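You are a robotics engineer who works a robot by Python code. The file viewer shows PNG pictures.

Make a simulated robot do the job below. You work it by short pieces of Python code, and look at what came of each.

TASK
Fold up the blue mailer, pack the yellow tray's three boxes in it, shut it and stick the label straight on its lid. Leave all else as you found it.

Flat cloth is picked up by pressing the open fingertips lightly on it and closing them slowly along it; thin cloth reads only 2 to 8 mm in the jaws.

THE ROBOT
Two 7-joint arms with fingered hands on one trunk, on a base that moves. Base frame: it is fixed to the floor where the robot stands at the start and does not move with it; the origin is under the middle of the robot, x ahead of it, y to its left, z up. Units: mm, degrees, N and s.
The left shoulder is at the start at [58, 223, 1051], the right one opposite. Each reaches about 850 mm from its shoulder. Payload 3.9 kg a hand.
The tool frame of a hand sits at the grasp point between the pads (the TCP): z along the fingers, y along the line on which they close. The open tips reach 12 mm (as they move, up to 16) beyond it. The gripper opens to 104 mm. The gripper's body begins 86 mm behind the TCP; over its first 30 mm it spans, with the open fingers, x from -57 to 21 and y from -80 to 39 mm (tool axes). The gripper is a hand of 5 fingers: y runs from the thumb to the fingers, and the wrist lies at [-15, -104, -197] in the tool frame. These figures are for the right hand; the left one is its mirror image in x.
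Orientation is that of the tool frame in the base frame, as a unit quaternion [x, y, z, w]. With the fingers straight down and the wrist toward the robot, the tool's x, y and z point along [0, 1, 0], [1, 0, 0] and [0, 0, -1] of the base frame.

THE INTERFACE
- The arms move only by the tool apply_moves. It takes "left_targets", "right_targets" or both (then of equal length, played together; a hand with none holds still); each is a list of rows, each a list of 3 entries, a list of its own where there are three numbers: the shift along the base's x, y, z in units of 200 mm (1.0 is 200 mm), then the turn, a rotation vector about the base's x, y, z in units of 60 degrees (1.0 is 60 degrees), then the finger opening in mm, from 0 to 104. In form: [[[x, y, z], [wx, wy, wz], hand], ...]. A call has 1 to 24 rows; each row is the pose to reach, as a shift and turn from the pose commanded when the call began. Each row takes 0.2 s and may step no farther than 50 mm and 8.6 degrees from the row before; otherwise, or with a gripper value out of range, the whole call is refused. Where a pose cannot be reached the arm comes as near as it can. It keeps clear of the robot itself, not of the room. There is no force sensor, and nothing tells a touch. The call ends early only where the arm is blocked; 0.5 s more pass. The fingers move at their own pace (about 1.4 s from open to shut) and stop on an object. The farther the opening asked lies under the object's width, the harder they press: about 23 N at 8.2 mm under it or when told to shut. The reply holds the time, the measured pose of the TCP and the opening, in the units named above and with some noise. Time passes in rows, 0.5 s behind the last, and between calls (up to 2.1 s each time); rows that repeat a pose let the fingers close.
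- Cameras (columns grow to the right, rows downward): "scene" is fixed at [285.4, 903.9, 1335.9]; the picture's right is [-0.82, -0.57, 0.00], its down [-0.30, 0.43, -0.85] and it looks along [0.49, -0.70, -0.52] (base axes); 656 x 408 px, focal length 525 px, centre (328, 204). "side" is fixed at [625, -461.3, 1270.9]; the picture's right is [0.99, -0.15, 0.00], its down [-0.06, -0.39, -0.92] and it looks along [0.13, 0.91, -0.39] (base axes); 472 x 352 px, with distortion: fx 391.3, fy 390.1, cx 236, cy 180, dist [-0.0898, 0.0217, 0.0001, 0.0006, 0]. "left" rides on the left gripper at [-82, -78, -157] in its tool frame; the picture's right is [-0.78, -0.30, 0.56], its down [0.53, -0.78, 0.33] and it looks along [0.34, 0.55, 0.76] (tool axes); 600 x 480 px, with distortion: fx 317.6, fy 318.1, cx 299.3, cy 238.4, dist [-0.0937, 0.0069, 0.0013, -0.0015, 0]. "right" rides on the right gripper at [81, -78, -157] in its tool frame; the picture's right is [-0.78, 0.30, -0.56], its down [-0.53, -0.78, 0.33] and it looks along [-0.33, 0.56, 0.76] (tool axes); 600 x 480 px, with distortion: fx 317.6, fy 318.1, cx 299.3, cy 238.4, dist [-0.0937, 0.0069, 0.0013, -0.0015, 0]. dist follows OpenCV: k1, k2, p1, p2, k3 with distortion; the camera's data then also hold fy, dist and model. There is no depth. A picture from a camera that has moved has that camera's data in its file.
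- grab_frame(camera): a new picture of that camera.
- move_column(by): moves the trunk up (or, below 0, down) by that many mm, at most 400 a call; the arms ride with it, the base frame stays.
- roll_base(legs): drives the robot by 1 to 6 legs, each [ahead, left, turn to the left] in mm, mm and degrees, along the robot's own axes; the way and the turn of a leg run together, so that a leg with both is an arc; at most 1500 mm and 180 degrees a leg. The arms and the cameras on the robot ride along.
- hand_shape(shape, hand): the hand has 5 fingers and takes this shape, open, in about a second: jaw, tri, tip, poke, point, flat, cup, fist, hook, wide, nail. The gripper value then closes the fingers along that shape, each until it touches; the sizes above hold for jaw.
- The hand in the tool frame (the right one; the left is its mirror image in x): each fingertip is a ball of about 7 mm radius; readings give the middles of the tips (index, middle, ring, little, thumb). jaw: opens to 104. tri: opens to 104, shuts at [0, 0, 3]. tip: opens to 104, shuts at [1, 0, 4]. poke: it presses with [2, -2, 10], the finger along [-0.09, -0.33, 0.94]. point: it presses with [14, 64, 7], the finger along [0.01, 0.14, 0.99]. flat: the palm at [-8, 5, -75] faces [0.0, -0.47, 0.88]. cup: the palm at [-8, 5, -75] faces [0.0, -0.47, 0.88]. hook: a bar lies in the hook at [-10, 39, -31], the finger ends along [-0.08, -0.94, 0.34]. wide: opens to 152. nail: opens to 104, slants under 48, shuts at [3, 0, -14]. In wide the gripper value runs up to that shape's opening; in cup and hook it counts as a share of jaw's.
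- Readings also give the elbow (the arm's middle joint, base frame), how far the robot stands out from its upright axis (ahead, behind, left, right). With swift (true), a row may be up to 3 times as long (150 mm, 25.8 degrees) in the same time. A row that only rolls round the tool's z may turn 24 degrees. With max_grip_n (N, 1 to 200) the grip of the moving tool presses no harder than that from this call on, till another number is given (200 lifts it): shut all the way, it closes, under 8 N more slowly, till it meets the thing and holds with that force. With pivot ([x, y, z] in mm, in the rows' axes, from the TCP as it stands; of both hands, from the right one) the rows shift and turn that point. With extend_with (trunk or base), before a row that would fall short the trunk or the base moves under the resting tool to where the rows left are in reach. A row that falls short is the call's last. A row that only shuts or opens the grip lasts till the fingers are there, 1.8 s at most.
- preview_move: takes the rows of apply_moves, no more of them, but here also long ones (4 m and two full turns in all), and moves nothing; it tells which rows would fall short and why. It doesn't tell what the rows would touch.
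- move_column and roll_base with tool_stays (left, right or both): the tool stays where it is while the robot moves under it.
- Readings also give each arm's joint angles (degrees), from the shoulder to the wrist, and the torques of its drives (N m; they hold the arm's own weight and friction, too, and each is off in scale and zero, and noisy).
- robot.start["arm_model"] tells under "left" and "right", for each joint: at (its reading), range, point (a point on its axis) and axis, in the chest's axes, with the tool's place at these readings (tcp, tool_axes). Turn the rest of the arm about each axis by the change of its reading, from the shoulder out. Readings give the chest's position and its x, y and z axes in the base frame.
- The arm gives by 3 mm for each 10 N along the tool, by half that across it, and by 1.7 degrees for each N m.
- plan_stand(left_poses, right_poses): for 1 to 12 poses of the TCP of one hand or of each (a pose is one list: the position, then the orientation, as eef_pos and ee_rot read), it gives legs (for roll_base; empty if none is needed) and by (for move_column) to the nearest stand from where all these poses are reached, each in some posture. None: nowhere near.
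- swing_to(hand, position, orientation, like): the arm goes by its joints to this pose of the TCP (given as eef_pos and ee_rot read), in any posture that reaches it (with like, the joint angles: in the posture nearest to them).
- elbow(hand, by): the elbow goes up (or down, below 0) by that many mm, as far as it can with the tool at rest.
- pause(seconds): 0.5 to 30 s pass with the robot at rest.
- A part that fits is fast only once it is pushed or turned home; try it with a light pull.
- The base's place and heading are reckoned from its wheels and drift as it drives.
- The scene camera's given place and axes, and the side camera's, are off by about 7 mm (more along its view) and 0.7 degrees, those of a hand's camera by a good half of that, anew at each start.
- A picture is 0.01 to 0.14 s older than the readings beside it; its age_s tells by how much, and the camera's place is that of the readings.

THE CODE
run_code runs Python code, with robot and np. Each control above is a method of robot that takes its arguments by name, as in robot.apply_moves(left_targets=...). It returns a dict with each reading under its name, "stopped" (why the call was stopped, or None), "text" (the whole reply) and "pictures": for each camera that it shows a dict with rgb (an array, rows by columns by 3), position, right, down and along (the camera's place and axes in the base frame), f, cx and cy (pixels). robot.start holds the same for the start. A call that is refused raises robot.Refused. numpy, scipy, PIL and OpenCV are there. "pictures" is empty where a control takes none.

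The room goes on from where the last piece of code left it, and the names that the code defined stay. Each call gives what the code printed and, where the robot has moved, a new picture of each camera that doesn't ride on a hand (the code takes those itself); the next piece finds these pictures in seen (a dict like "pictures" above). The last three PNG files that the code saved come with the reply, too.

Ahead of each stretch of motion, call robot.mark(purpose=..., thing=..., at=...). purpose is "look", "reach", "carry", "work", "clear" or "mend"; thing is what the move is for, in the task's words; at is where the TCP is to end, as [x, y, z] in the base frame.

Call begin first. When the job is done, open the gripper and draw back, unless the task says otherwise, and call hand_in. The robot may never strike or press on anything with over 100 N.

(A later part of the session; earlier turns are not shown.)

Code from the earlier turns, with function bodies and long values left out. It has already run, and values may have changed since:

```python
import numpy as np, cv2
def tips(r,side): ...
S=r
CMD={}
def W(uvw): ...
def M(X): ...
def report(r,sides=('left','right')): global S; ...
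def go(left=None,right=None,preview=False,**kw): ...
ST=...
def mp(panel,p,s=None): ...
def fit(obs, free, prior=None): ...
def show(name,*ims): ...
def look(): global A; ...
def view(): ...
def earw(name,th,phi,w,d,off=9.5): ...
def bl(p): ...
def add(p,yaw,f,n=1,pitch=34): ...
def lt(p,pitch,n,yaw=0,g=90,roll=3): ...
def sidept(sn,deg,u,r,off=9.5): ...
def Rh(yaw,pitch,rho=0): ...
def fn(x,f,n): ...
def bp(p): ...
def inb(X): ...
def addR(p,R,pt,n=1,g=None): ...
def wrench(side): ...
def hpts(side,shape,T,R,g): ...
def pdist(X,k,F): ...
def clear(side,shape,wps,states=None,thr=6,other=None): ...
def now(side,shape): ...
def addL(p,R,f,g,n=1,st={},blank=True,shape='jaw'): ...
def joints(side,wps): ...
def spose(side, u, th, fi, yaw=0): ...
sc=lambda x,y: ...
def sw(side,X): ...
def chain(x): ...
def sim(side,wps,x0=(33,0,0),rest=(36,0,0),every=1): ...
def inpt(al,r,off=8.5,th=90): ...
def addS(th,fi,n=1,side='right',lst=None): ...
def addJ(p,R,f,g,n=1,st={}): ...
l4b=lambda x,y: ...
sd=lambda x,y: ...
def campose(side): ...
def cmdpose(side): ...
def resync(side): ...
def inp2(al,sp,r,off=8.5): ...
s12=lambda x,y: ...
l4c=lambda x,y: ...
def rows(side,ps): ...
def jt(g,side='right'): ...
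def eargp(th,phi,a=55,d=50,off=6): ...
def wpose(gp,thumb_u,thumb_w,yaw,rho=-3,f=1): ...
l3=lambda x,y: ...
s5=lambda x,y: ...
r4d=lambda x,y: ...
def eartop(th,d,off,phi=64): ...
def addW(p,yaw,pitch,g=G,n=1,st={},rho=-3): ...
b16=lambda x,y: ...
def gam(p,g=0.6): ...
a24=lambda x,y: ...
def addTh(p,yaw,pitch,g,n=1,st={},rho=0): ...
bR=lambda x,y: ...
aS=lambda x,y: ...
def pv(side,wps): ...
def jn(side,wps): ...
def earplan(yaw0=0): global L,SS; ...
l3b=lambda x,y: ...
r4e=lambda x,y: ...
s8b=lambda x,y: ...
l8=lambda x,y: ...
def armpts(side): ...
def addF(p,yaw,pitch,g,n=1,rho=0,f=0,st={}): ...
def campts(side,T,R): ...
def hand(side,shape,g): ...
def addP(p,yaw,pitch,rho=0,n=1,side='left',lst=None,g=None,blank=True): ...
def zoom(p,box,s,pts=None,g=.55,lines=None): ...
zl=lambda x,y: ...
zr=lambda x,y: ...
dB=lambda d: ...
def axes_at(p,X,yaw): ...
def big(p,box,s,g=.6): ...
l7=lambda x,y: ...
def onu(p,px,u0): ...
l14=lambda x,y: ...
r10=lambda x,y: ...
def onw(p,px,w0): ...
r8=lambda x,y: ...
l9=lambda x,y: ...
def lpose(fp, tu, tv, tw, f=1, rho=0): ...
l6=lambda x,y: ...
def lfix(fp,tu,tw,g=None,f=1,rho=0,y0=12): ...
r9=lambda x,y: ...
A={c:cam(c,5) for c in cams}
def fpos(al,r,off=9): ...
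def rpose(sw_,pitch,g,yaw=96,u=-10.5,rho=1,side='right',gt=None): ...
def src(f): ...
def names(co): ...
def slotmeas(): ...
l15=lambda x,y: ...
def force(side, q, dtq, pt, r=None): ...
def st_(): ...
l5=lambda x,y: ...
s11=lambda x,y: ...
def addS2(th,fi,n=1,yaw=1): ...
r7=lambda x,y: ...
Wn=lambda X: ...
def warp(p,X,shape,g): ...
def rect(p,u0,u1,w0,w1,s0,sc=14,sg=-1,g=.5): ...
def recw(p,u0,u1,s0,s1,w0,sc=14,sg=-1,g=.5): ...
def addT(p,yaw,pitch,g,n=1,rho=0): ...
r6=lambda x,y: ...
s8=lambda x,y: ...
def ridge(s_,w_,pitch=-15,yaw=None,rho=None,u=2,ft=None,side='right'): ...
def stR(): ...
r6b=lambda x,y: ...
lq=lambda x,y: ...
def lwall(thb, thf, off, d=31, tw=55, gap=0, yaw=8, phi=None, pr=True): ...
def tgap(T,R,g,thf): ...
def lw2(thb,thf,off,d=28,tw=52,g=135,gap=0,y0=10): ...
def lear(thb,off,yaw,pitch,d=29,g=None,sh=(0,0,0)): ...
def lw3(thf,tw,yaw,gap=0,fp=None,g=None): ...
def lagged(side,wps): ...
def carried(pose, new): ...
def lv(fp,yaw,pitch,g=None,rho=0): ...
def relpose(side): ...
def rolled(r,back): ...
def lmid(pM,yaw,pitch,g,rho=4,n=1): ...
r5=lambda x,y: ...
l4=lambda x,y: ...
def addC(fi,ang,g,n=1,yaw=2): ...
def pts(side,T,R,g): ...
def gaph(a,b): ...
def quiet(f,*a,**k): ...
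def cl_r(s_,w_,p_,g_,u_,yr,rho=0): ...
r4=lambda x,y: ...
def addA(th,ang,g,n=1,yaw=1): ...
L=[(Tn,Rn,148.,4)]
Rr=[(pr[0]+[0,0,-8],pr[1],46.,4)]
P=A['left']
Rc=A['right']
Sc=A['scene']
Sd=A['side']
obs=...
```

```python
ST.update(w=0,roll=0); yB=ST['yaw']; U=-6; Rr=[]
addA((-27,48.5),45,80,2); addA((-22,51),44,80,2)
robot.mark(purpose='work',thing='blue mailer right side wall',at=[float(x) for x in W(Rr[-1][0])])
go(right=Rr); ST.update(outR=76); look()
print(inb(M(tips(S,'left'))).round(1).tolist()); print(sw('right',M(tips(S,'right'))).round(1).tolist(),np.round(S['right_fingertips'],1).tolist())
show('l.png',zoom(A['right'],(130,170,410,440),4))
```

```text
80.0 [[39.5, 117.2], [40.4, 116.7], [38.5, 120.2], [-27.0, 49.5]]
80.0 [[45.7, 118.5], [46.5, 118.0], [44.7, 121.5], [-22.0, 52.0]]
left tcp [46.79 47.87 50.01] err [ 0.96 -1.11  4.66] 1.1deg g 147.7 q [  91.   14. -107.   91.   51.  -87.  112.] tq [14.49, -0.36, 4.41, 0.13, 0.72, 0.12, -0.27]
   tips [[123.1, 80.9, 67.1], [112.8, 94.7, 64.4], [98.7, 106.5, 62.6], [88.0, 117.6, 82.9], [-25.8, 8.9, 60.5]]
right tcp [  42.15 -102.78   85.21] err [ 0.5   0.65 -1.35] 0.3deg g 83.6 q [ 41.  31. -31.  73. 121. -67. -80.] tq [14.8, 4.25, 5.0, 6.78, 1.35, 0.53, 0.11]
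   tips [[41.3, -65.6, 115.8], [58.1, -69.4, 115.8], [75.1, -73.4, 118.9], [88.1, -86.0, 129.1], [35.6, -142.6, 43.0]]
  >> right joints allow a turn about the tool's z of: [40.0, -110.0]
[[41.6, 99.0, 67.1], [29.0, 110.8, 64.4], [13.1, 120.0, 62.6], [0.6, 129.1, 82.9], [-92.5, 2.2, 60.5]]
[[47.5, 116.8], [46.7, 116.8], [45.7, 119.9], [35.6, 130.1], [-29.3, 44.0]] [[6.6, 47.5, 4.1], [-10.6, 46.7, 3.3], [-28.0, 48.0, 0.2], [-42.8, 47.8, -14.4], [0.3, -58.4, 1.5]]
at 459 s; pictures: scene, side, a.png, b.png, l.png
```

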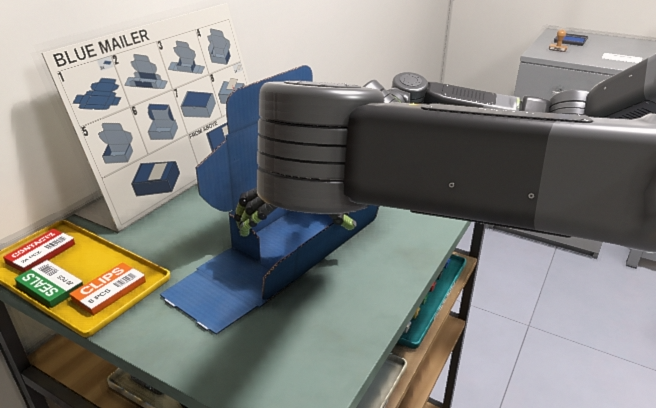

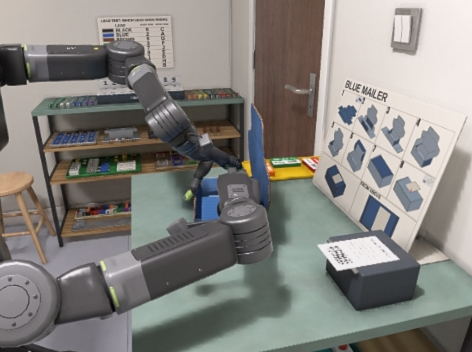

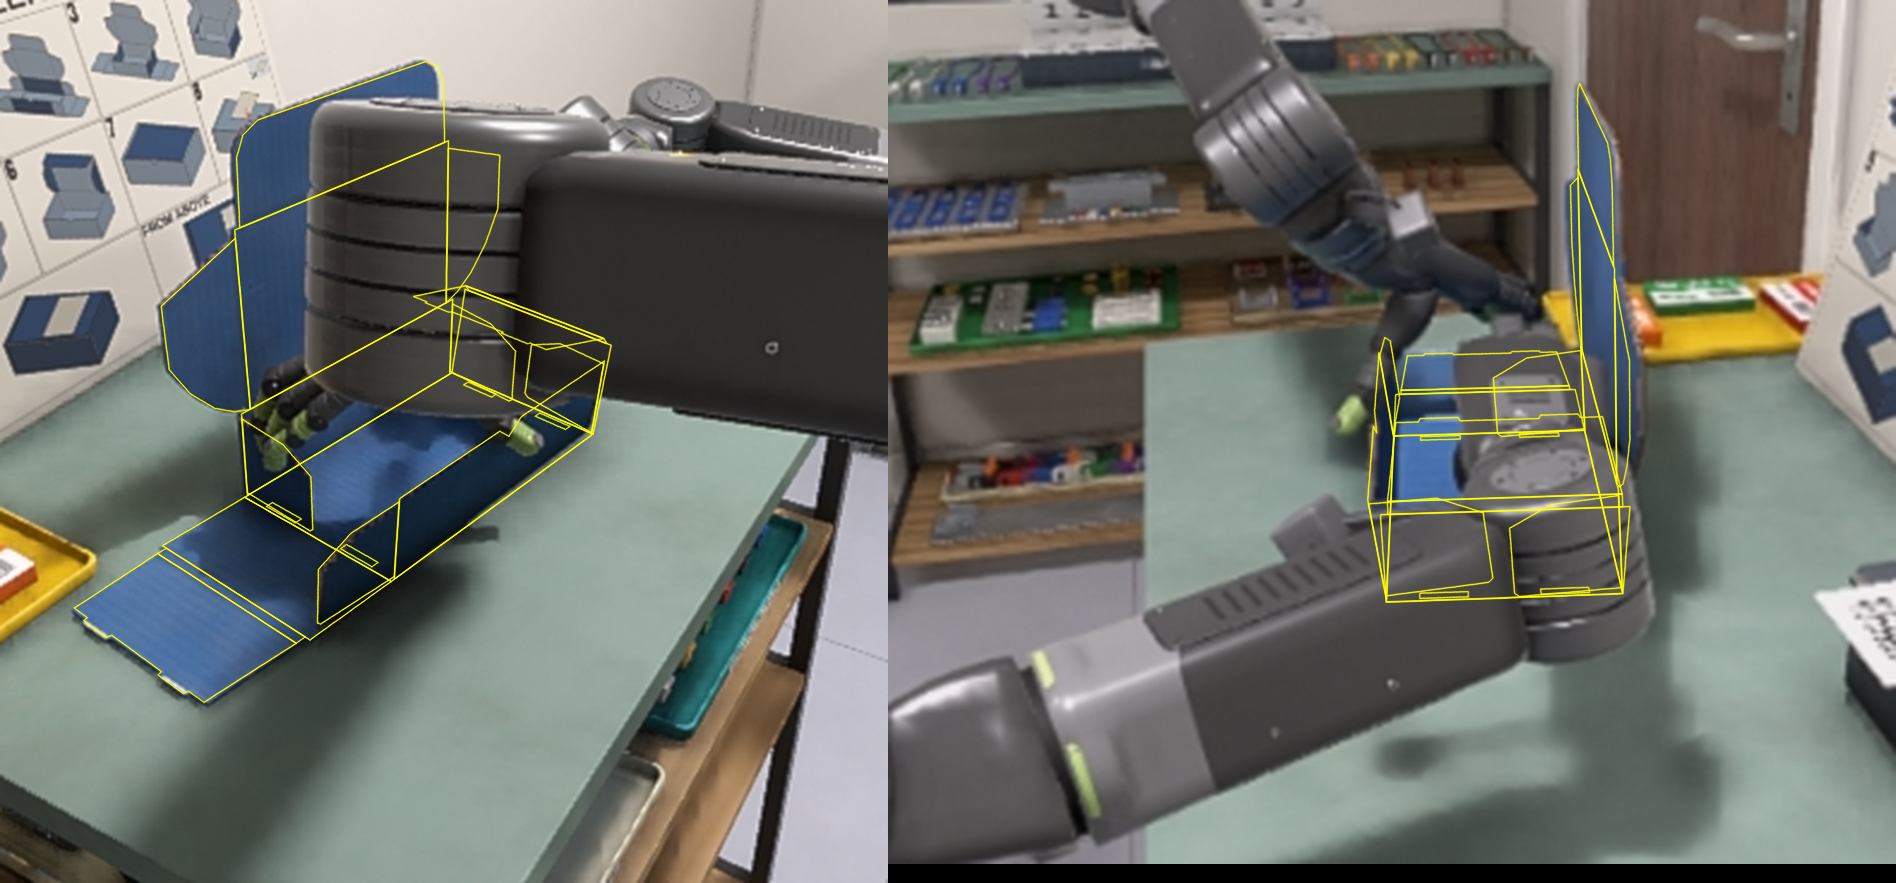

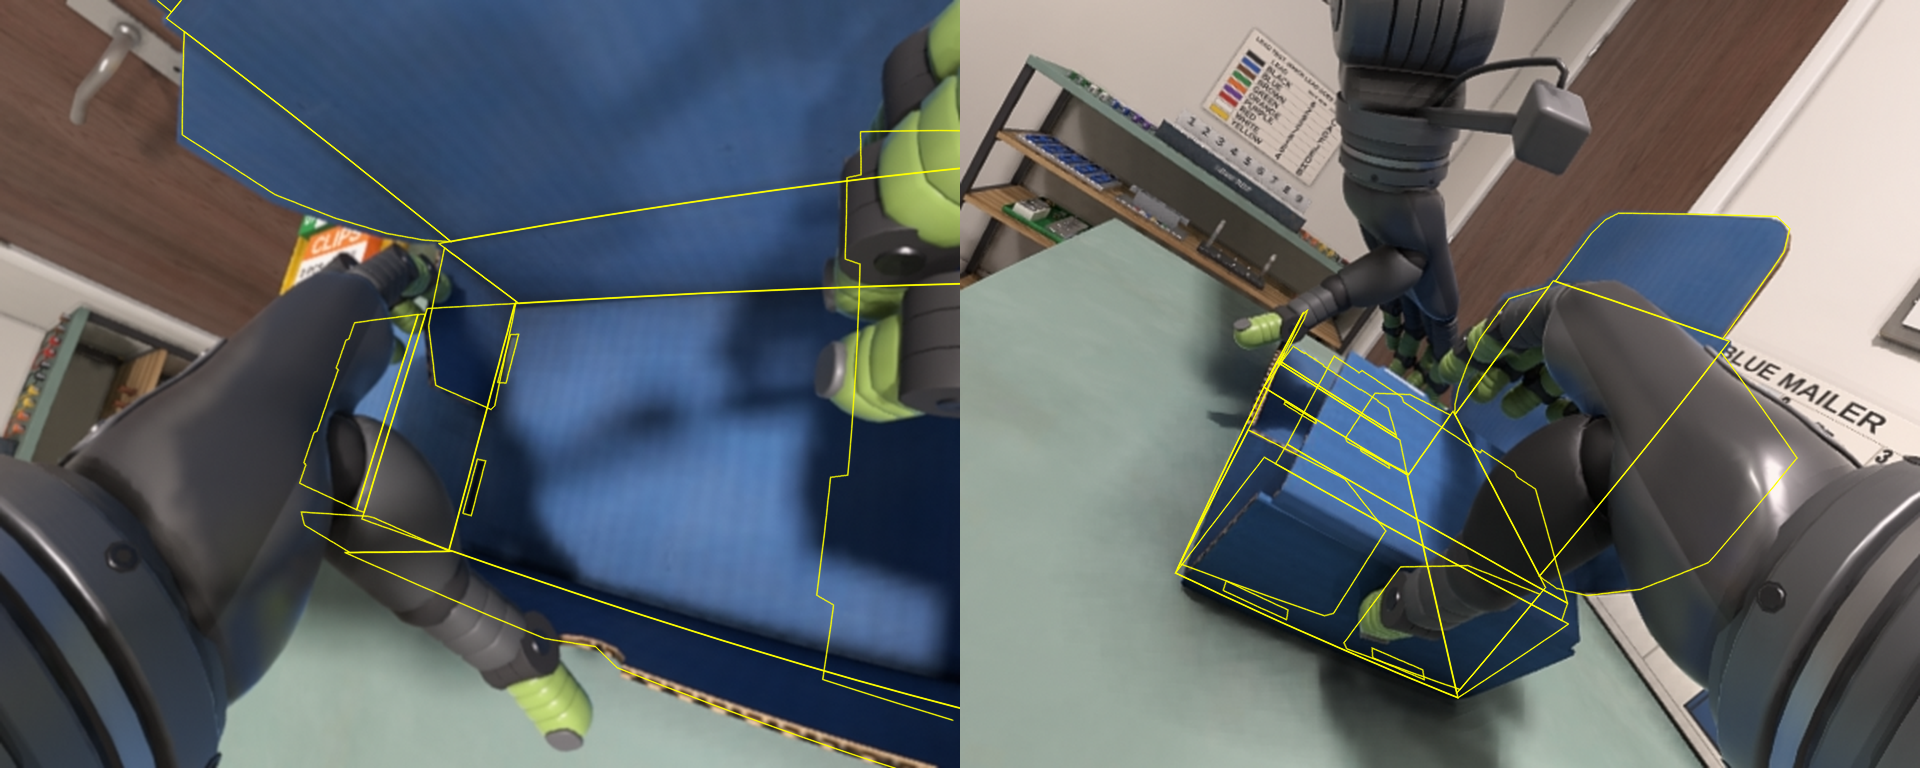

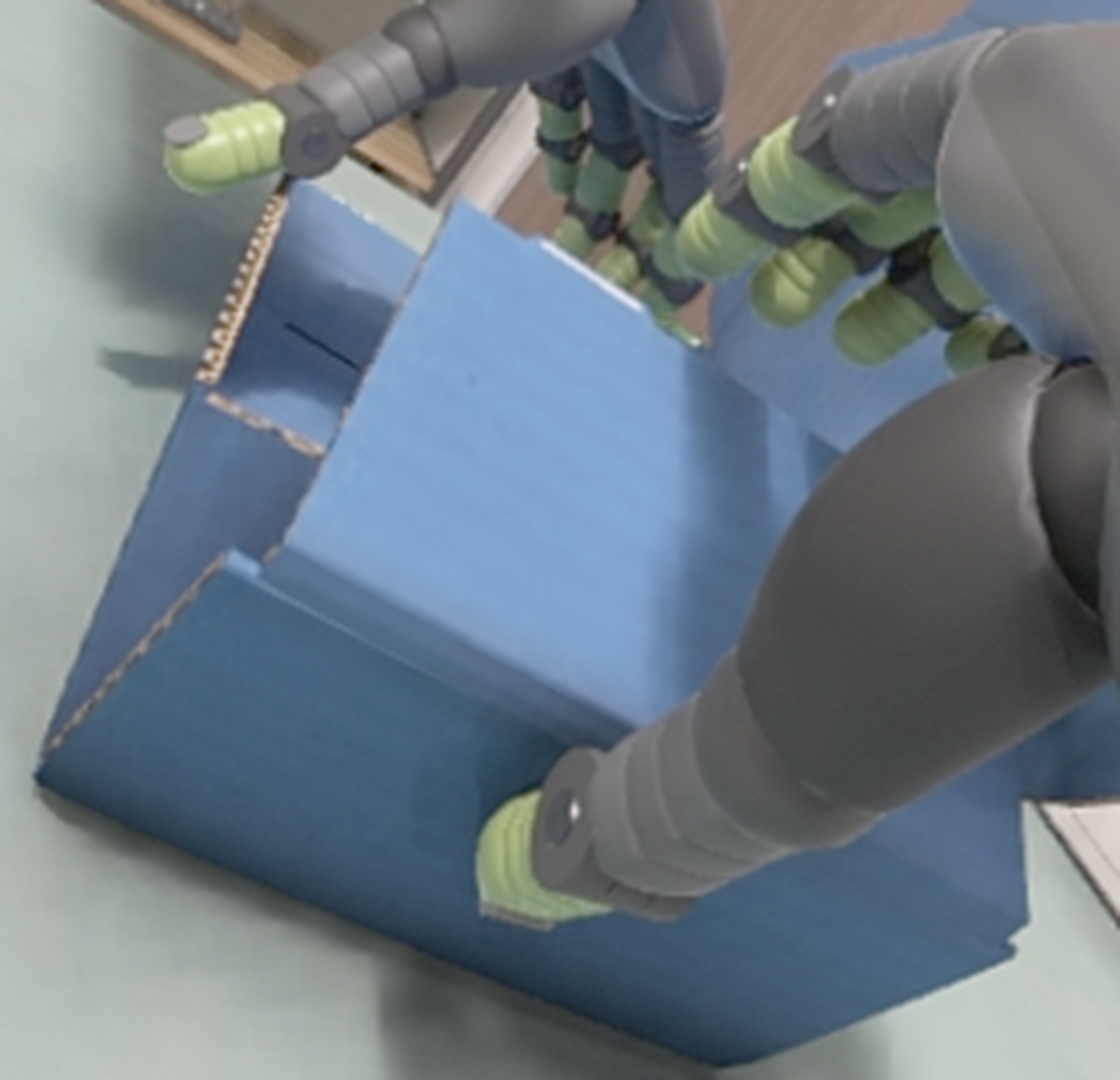

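```python
P=A['left']; Rc=A['right']; Sc=A['scene']; Sd=A['side']
obs=[(P,b16(178,139),'dustL',(236,155.3)),(P,b16(624,670),'front',(-134,-11,-1)),(P,b16(474,490),'base',(-35,101.8)),
(Rc,r4(200,384),'front',(-134,-104.5,-1.5)),(Rc,r4(34,778),'outR',(-68,-107,-2)),(Rc,r4(724,1068),'outR',(68,-107,-2)),(Rc,r4(228,552),'outR',(-68,-176,-1)),(Rc,r4(1016,950),'outR',(68,-176,-2)),(Rc,r4(460,200),'inR',(-60,-248,-2)),(Rc,r4(285,546),'inR',(-64,-183,-2)),(Rc,r4(1028,922),'inR',(64,-183,-2)),(Rc,r4(287,324),'base',(-49,101.8)),(Sc,a24(72,609),'inL',(60,248)),(Sc,a24(205,706),'inL',(-60,248)),(Sc,a24(158,303),'dustL',(236,155.3)),(Sd,aS(1582,86),'tuck',(326,73))]
ST.update(outR=66,w=0,roll=0,back=92)
fit(obs,['u','v','yaw','front','back','outR','spR','inR']); yB=ST['yaw']
print(chain((ST['outR'],ST['spR'],ST['inR'])).round(1)); print(inb(M(tips(S,'left'))).round(1).tolist()); print(sw('right',M(tips(S,'right'))).round(1).tolist(),relpose('right'),np.round(S['right_fingertips'],1).tolist()); view()
show('l.png',big(A['right'],(330,330,430,440),8,g=.45),big(A['side'],(235,150,285,230),11,g=.5))
```

```text
{'u': 65.2, 'v': -8.8, 'yaw': -8.9, 'front': 83.2, 'back': 92.9, 'outR': 67.0, 'spR': -24.2, 'inR': 108.6} res [[0.3, -0.5], [-3.1, 1.0], [-0.7, -0.1], [2.3, 0.1], [-2.2, -1.2], [1.7, 0.4], [0.0, -1.7], [1.1, 0.5], [0.7, 0.7], [0.2, -1.4], [4.6, 2.6], [-0.2, 0.1], [1.5, 1.4], [1.9, -0.3], [0.6, 1.9], [-0.4, -1.1]]
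[[  0.    0. ]
 [-27.   63.5]
 [-32.1  68.3]
 [ 25.8  99.9]]
[[43.2, 97.5, 67.1], [30.9, 109.6, 64.4], [15.2, 119.0, 62.6], [2.9, 128.4, 82.9], [-92.7, 3.4, 60.5]]
[[47.1, 116.8], [46.0, 116.8], [44.7, 119.9], [34.2, 130.1], [-29.8, 44.0]] (array([ -8.6, -97.2,  86.6]), (np.float64(89.9), np.float64(45.1), np.float64(0.0))) [[6.6, 47.5, 4.1], [-10.6, 46.7, 3.3], [-28.0, 48.0, 0.2], [-42.8, 47.8, -14.4], [0.3, -58.4, 1.5]]
at 459 s; pictures: a.png, b.png, l.png
```

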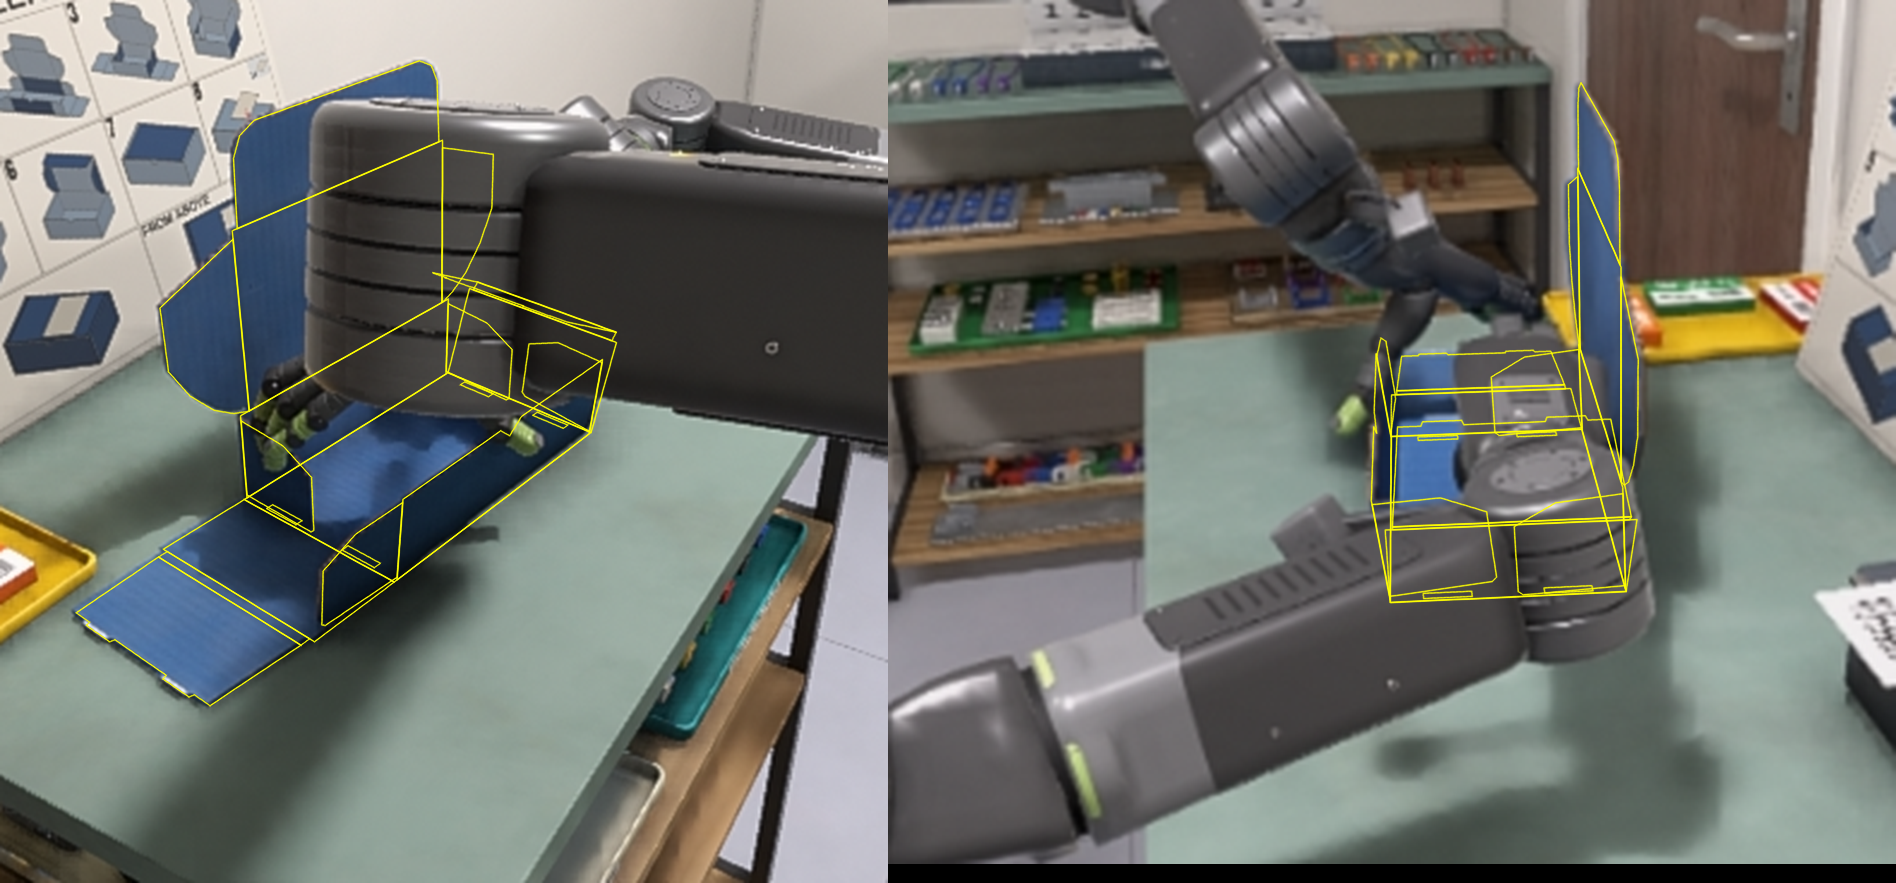

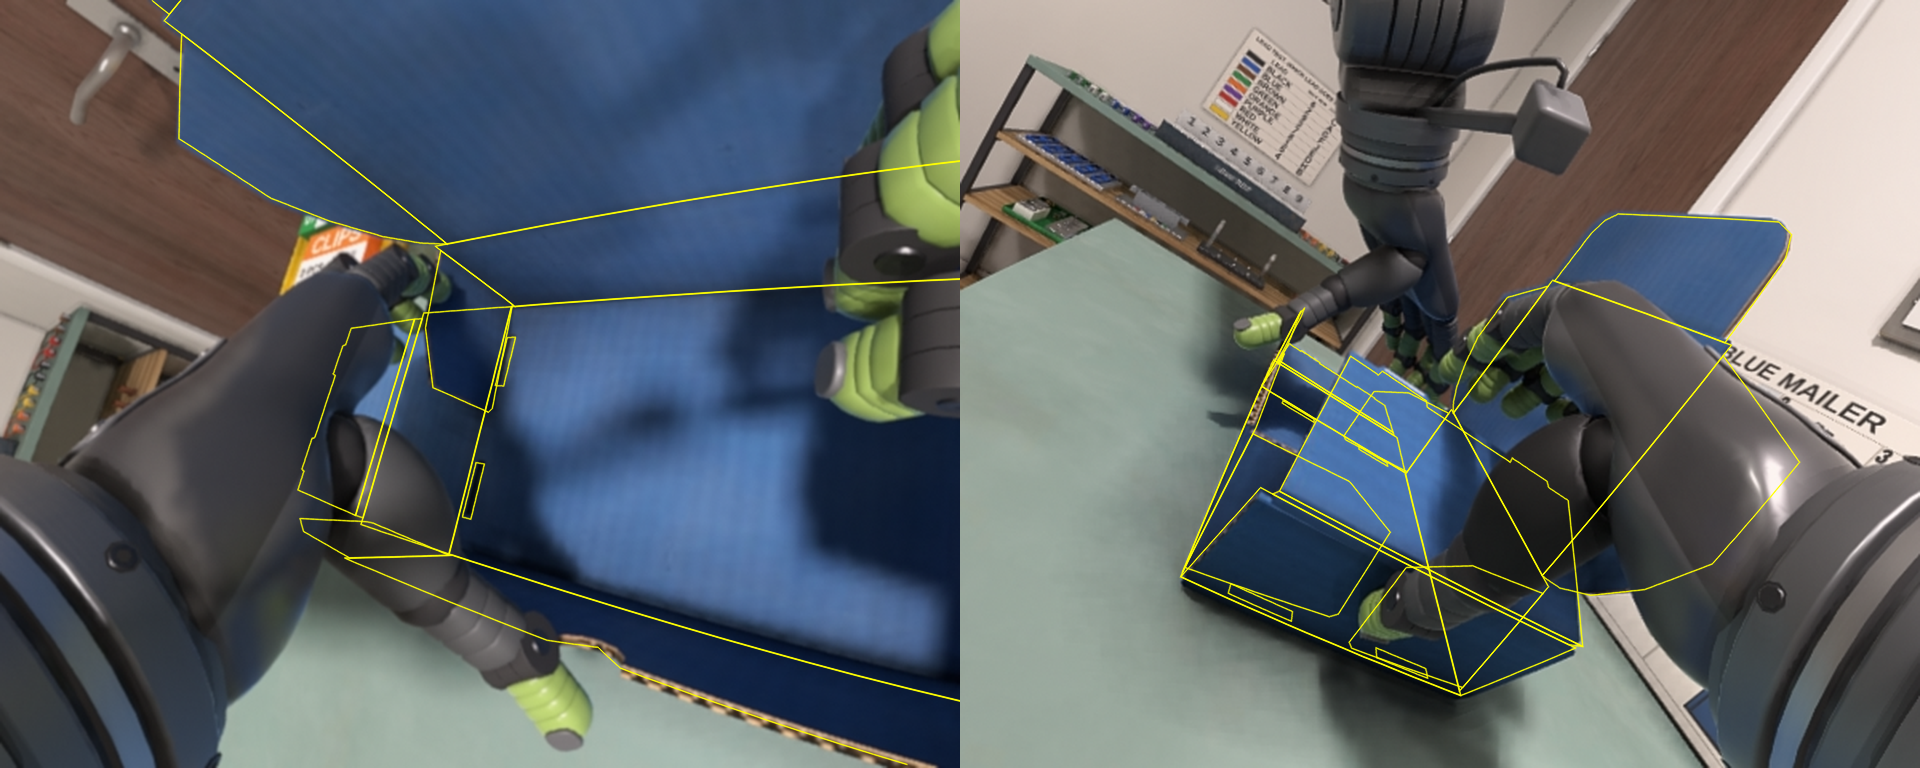

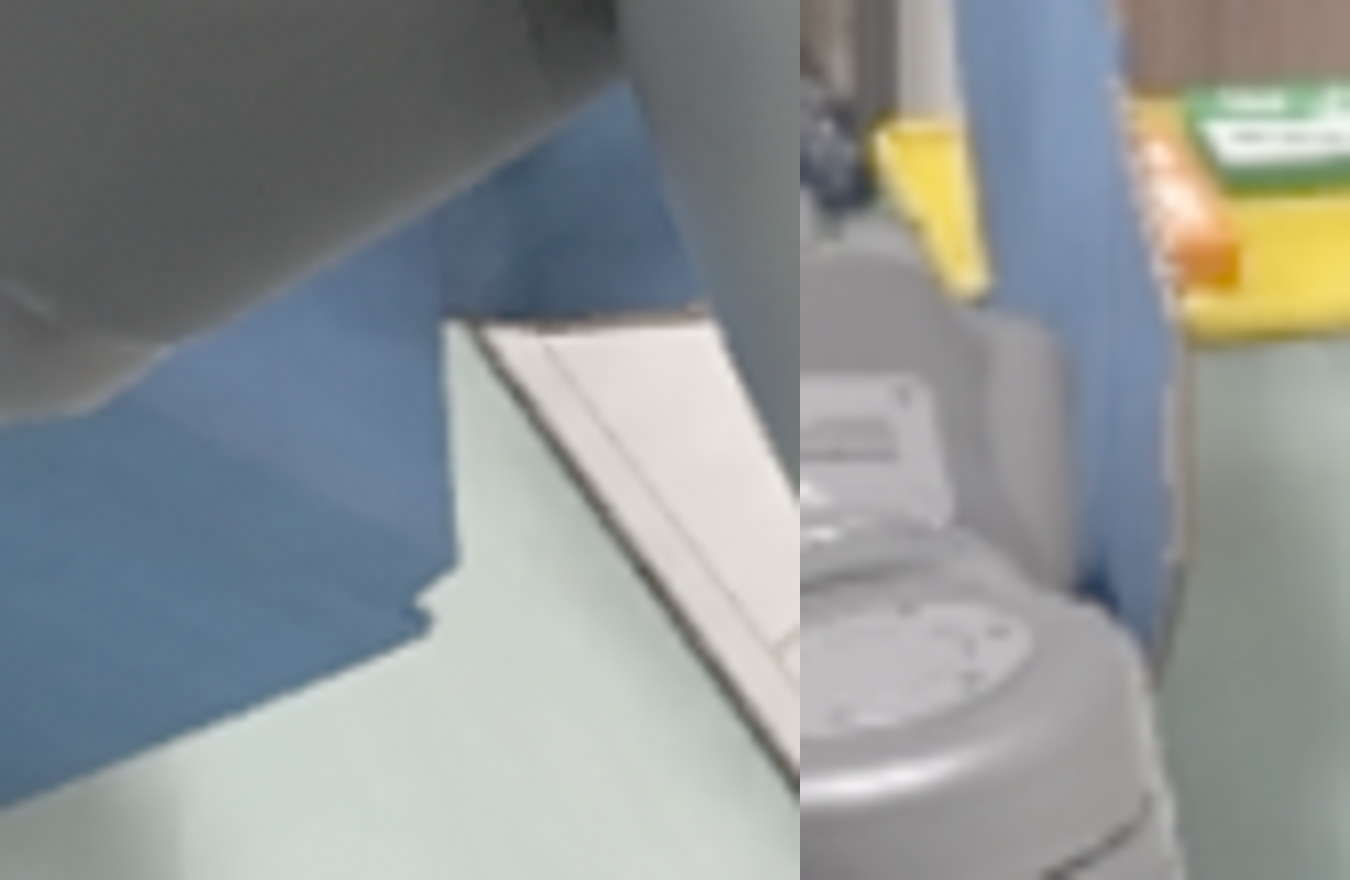

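```python
ST.update(spR=40,inR=44.4); U=-6; Rr=[]
addA((-17,55),44,80,2); addA((-13,57.5),44,80,3)
T0_,R0_=CMD['left']; print(jt(148,'left').round(1).tolist(),jt(141,'left').round(1).tolist())
L=[(M(T0_)+[0,0,1.5],R0_,141.,1),(None,None,141.,4)]; G=141
robot.mark(purpose='work',thing='blue mailer right side wall',at=[float(x) for x in W(Rr[-1][0])])
go(left=L,right=Rr); ST.update(outR=80); look()
print(inb(M(tips(S,'left'))).round(1).tolist()); print(sw('right',M(tips(S,'right'))).round(1).tolist(),np.round(S['right_fingertips'],1).tolist())
show('l.png',zoom(A['right'],(130,170,410,440),4))
```

```text
80.0 [[50.7, 122.5], [51.5, 122.0], [49.7, 125.5], [-17.0, 56.0]]
80.0 [[54.7, 125.0], [55.5, 124.5], [53.7, 128.0], [-13.0, 58.5]]
[[-6.5, 79.0, -11.8], [11.4, 79.4, -10.4], [26.1, 79.5, -13.4], [44.4, 74.1, -33.4], [1.0, -82.3, -12.2]] [[-6.4, 75.8, -8.5], [11.3, 76.2, -7.2], [26.4, 76.4, -10.3], [44.2, 71.4, -30.1], [0.8, -78.8, -8.9]]
left tcp [44.6  49.26 51.81] err [-1.23  0.28  4.96] 0.8deg g 144.6 q [  91.   14. -107.   91.   51.  -87.  112.] tq [14.64, 0.18, 4.48, 0.19, 0.54, 0.37, -0.29]
   tips [[119.2, 80.6, 67.9], [108.8, 95.6, 63.9], [95.9, 107.5, 62.3], [83.9, 117.8, 82.7], [-24.5, 12.9, 58.9]]
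right tcp [ 44.48 -95.45  93.31] err [-0.67 -1.1   0.25] 0.3deg g 82.6 q [ 43.  30. -32.  72. 120. -68. -79.] tq [15.99, 2.45, 4.74, 6.8, 1.51, 0.45, 0.19]
   tips [[43.0, -58.3, 123.9], [59.9, -61.8, 123.9], [76.9, -65.4, 127.0], [90.2, -77.7, 137.1], [39.6, -132.8, 52.1]]
  >> left joints allow a turn about the tool's z of: [80.0, -100.0]
  >> right joints allow a turn about the tool's z of: [50.0, -110.0]
[[39.4, 96.6, 67.9], [26.8, 109.9, 63.9], [12.2, 119.6, 62.3], [-1.2, 127.9, 82.7], [-92.0, 7.5, 58.9]]
[[54.6, 124.9], [53.8, 124.9], [52.9, 128.0], [42.7, 138.1], [-19.5, 53.1]] [[6.6, 47.5, 4.1], [-10.6, 46.7, 3.3], [-28.0, 48.0, 0.2], [-42.8, 47.8, -14.4], [-0.3, -55.8, 2.7]]
at 461 s; pictures: scene, side, a.png, b.png, l.png
```

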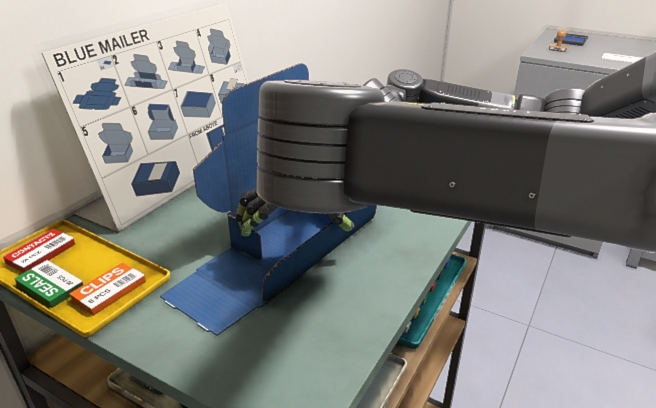

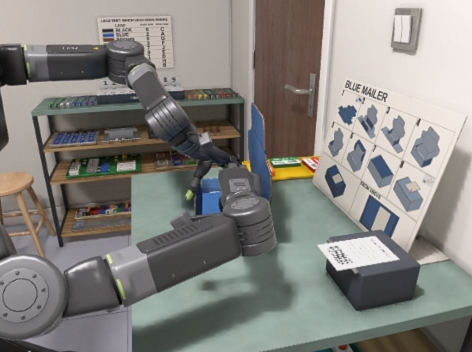

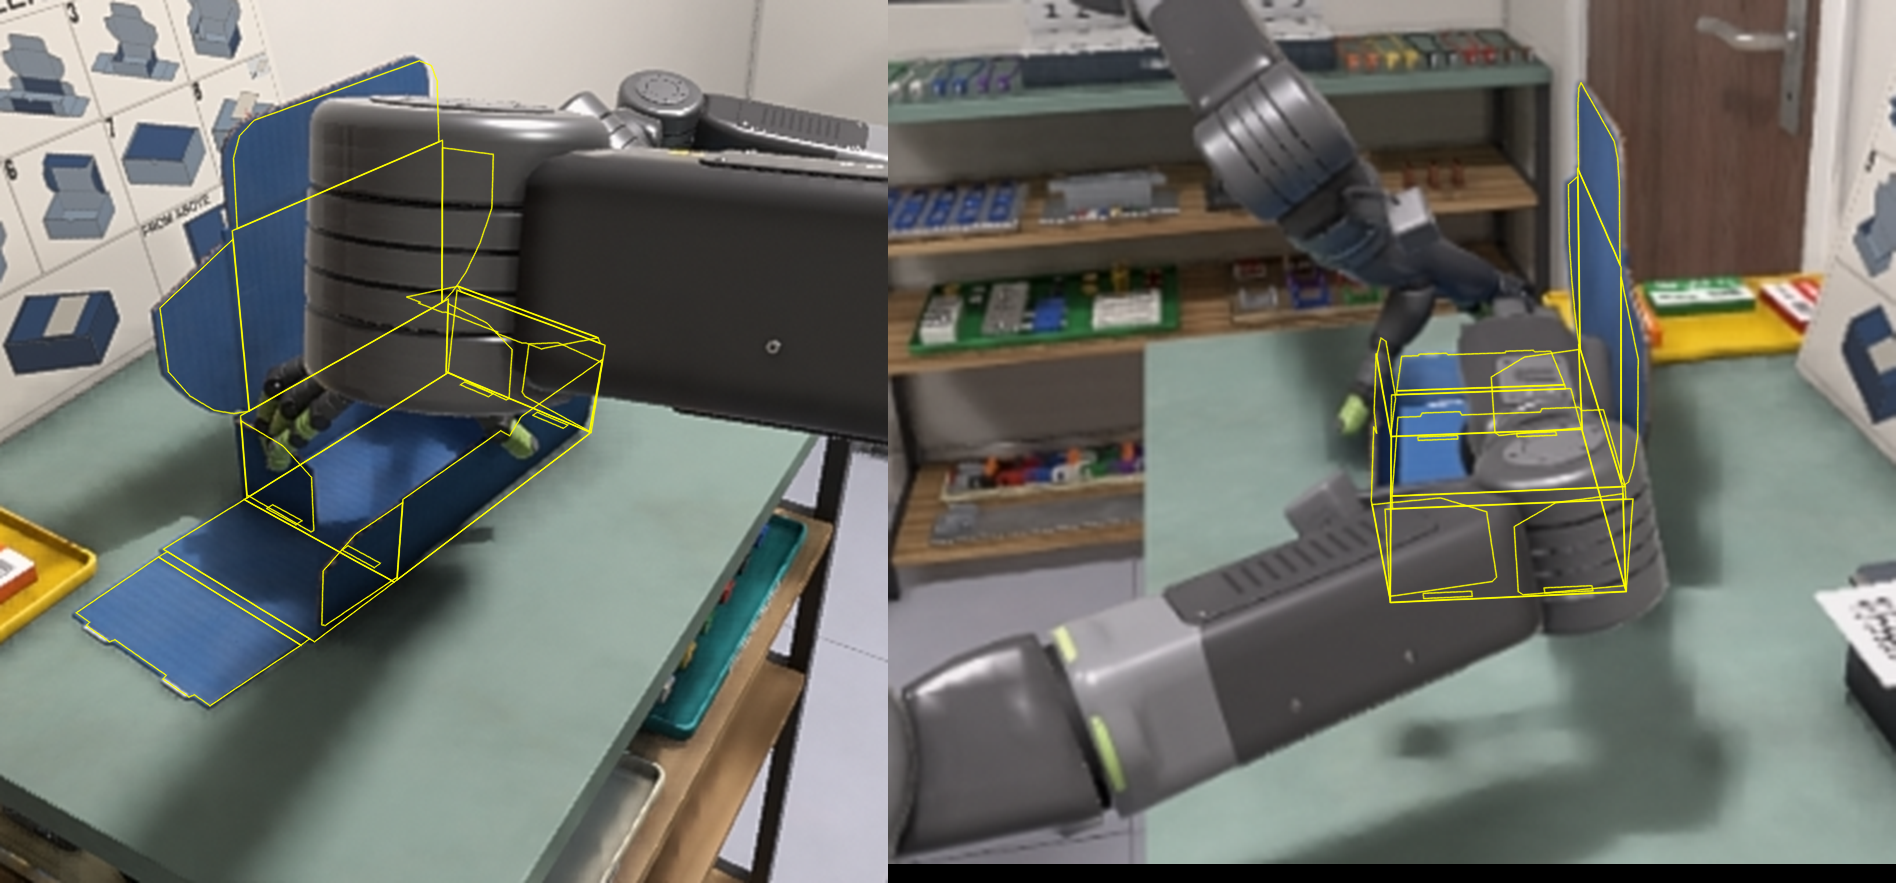

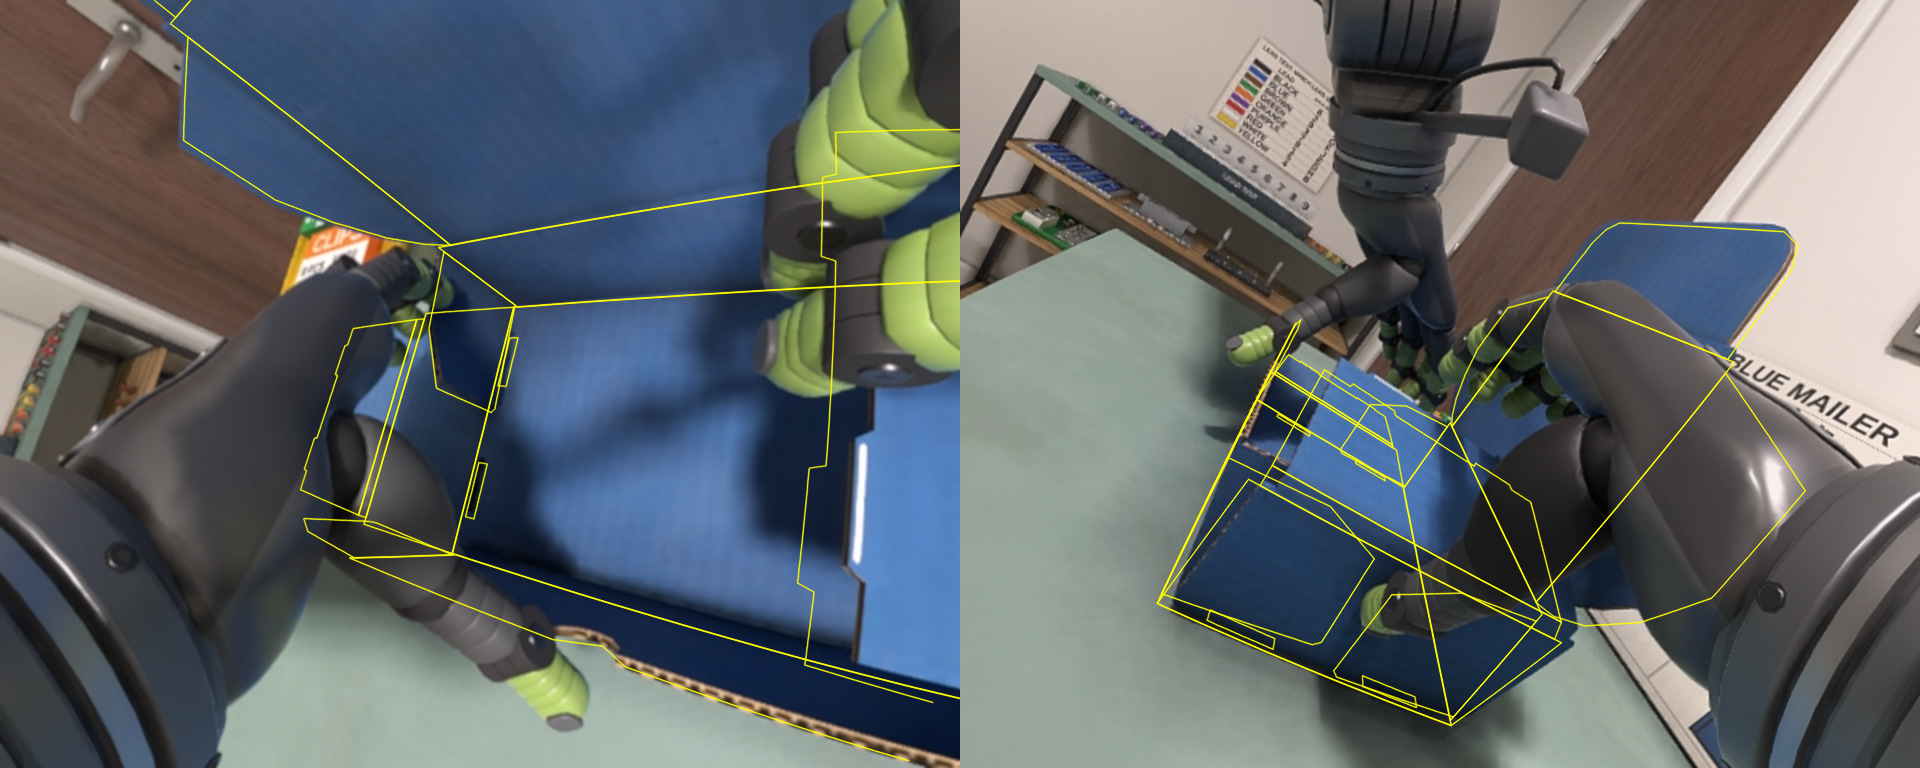

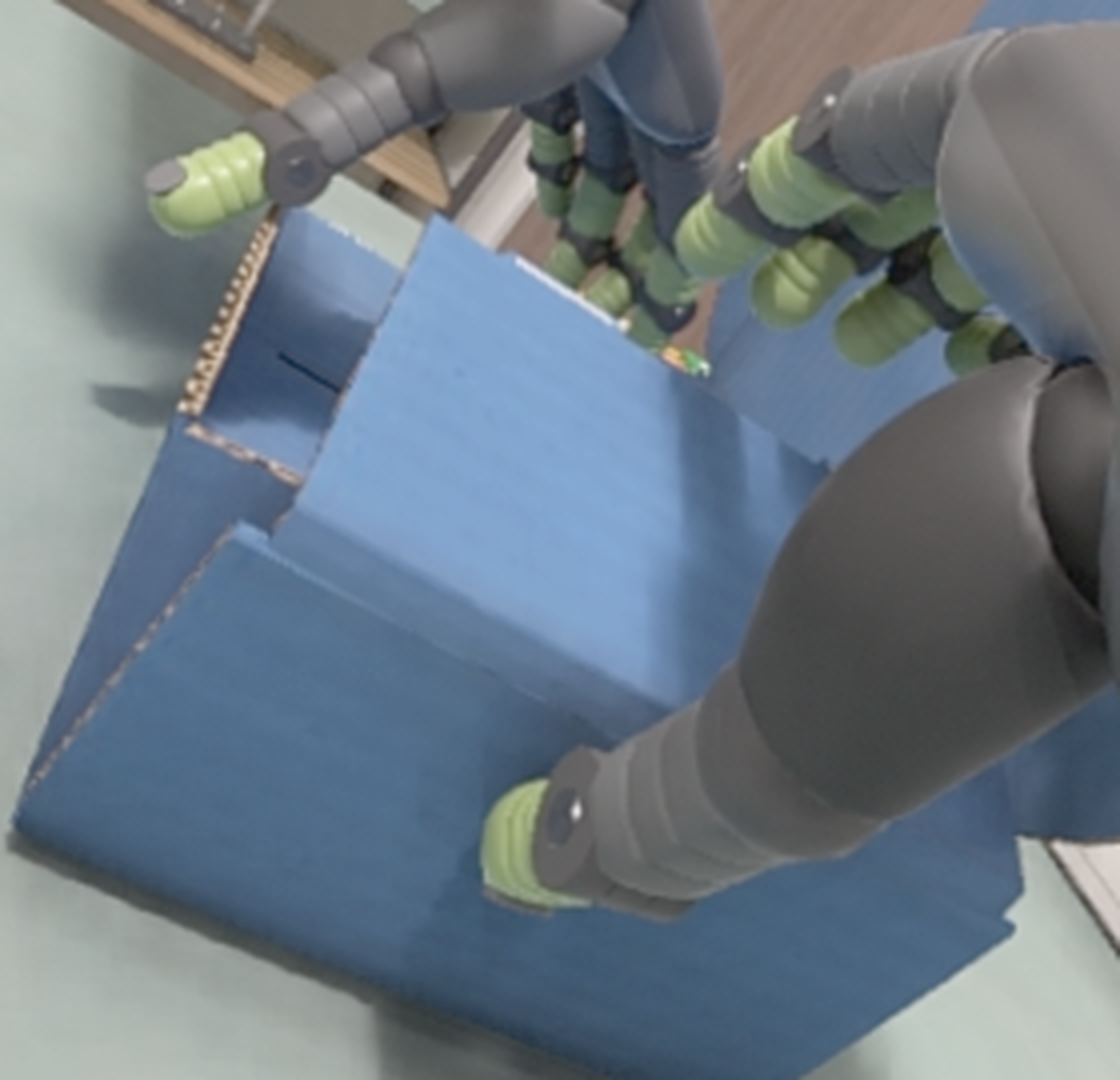

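```python
P=A['left']; Rc=A['right']; Sc=A['scene']; Sd=A['side']
obs=[(P,b16(180,139),'dustL',(236,155.3)),(P,b16(618,657),'front',(-134,-11,-1)),(P,b16(475,491),'base',(-35,101.8)),(P,b16(858,663),'inR',(-60,-248,-1)),(P,b16(846,566),'inR',(-46,-251,-1)),
(Rc,r4(182,412),'front',(-134,-104.5,-1.5)),(Rc,r4(12,832),'outR',(-68,-107,-2)),(Rc,r4(238,524),'outR',(-68,-176,-1)),(Rc,r4(1016,928),'outR',(68,-176,-2)),(Rc,r4(435,214),'inR',(-60,-248,-2)),(Rc,r4(297,504),'inR',(-64,-183,-2)),(Rc,r4(1022,894),'inR',(64,-183,-2)),(Rc,r4(280,354),'base',(-49,101.8)),(Sc,a24(73,610),'inL',(60,248)),(Sc,a24(208,707),'inL',(-60,248)),(Sc,a24(151,309),'dustL',(236,155.3)),(Sd,aS(1585,84),'tuck',(326,73))]
ST.update(outR=78,w=0,roll=0,back=92,spR=40)
fit(obs,['u','v','yaw','front','back','outR','inR']); yB=ST['yaw']
print(chain((ST['outR'],ST['spR'],ST['inR'])).round(1)); print(inb(M(tips(S,'left'))).round(1).tolist()); print(sw('right',M(tips(S,'right'))).round(1).tolist(),relpose('right'),np.round(S['right_fingertips'],1).tolist()); view()
print('right F',force('right',S['right_joint angles'],np.array(S['right_joint torques'])-np.array([14.6,4.7,4.8,5.3,1.15,0.35,0.03]),[0,-55,0]))
```

```text
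{'u': 68.5, 'v': -5.7, 'yaw': -8.0, 'front': 82.9, 'back': 92.4, 'outR': 75.8, 'inR': 37.1} res [[0.3, 0.3], [0.1, 0.1], [-1.9, -2.7], [-0.9, -1.3], [-0.0, 0.4], [-0.8, 10.0], [-2.6, 2.4], [-3.0, 8.8], [-3.2, 6.4], [4.8, -1.5], [-0.6, 1.7], [-2.7, -1.3], [-0.5, 0.6], [-0.9, 3.0], [-0.1, 0.8], [0.0, 0.2], [0.4, -1.0]]
[[  0.    0. ]
 [-16.9  66.9]
 [-13.8  73.2]
 [ 44.9 103.2]]
[[38.2, 92.5, 67.9], [25.8, 105.9, 63.9], [11.4, 115.9, 62.3], [-1.9, 124.5, 82.7], [-94.7, 5.5, 58.9]]
[[51.3, 124.9], [50.3, 124.9], [49.0, 128.0], [38.6, 138.1], [-22.9, 53.1]] (array([-10.9, -91. ,  93.1]), (np.float64(90.0), np.float64(45.1), np.float64(0.0))) [[6.6, 47.5, 4.1], [-10.6, 46.7, 3.3], [-28.0, 48.0, 0.2], [-42.8, 47.8, -14.4], [-0.3, -55.8, 2.7]]
right F (array([-0.5, -3.8, -1.9]), array([ 0.3, -0.1, -0.1,  0.3, -0.3, -0.1,  0.1]))
at 461 s; pictures: a.png, b.png
```

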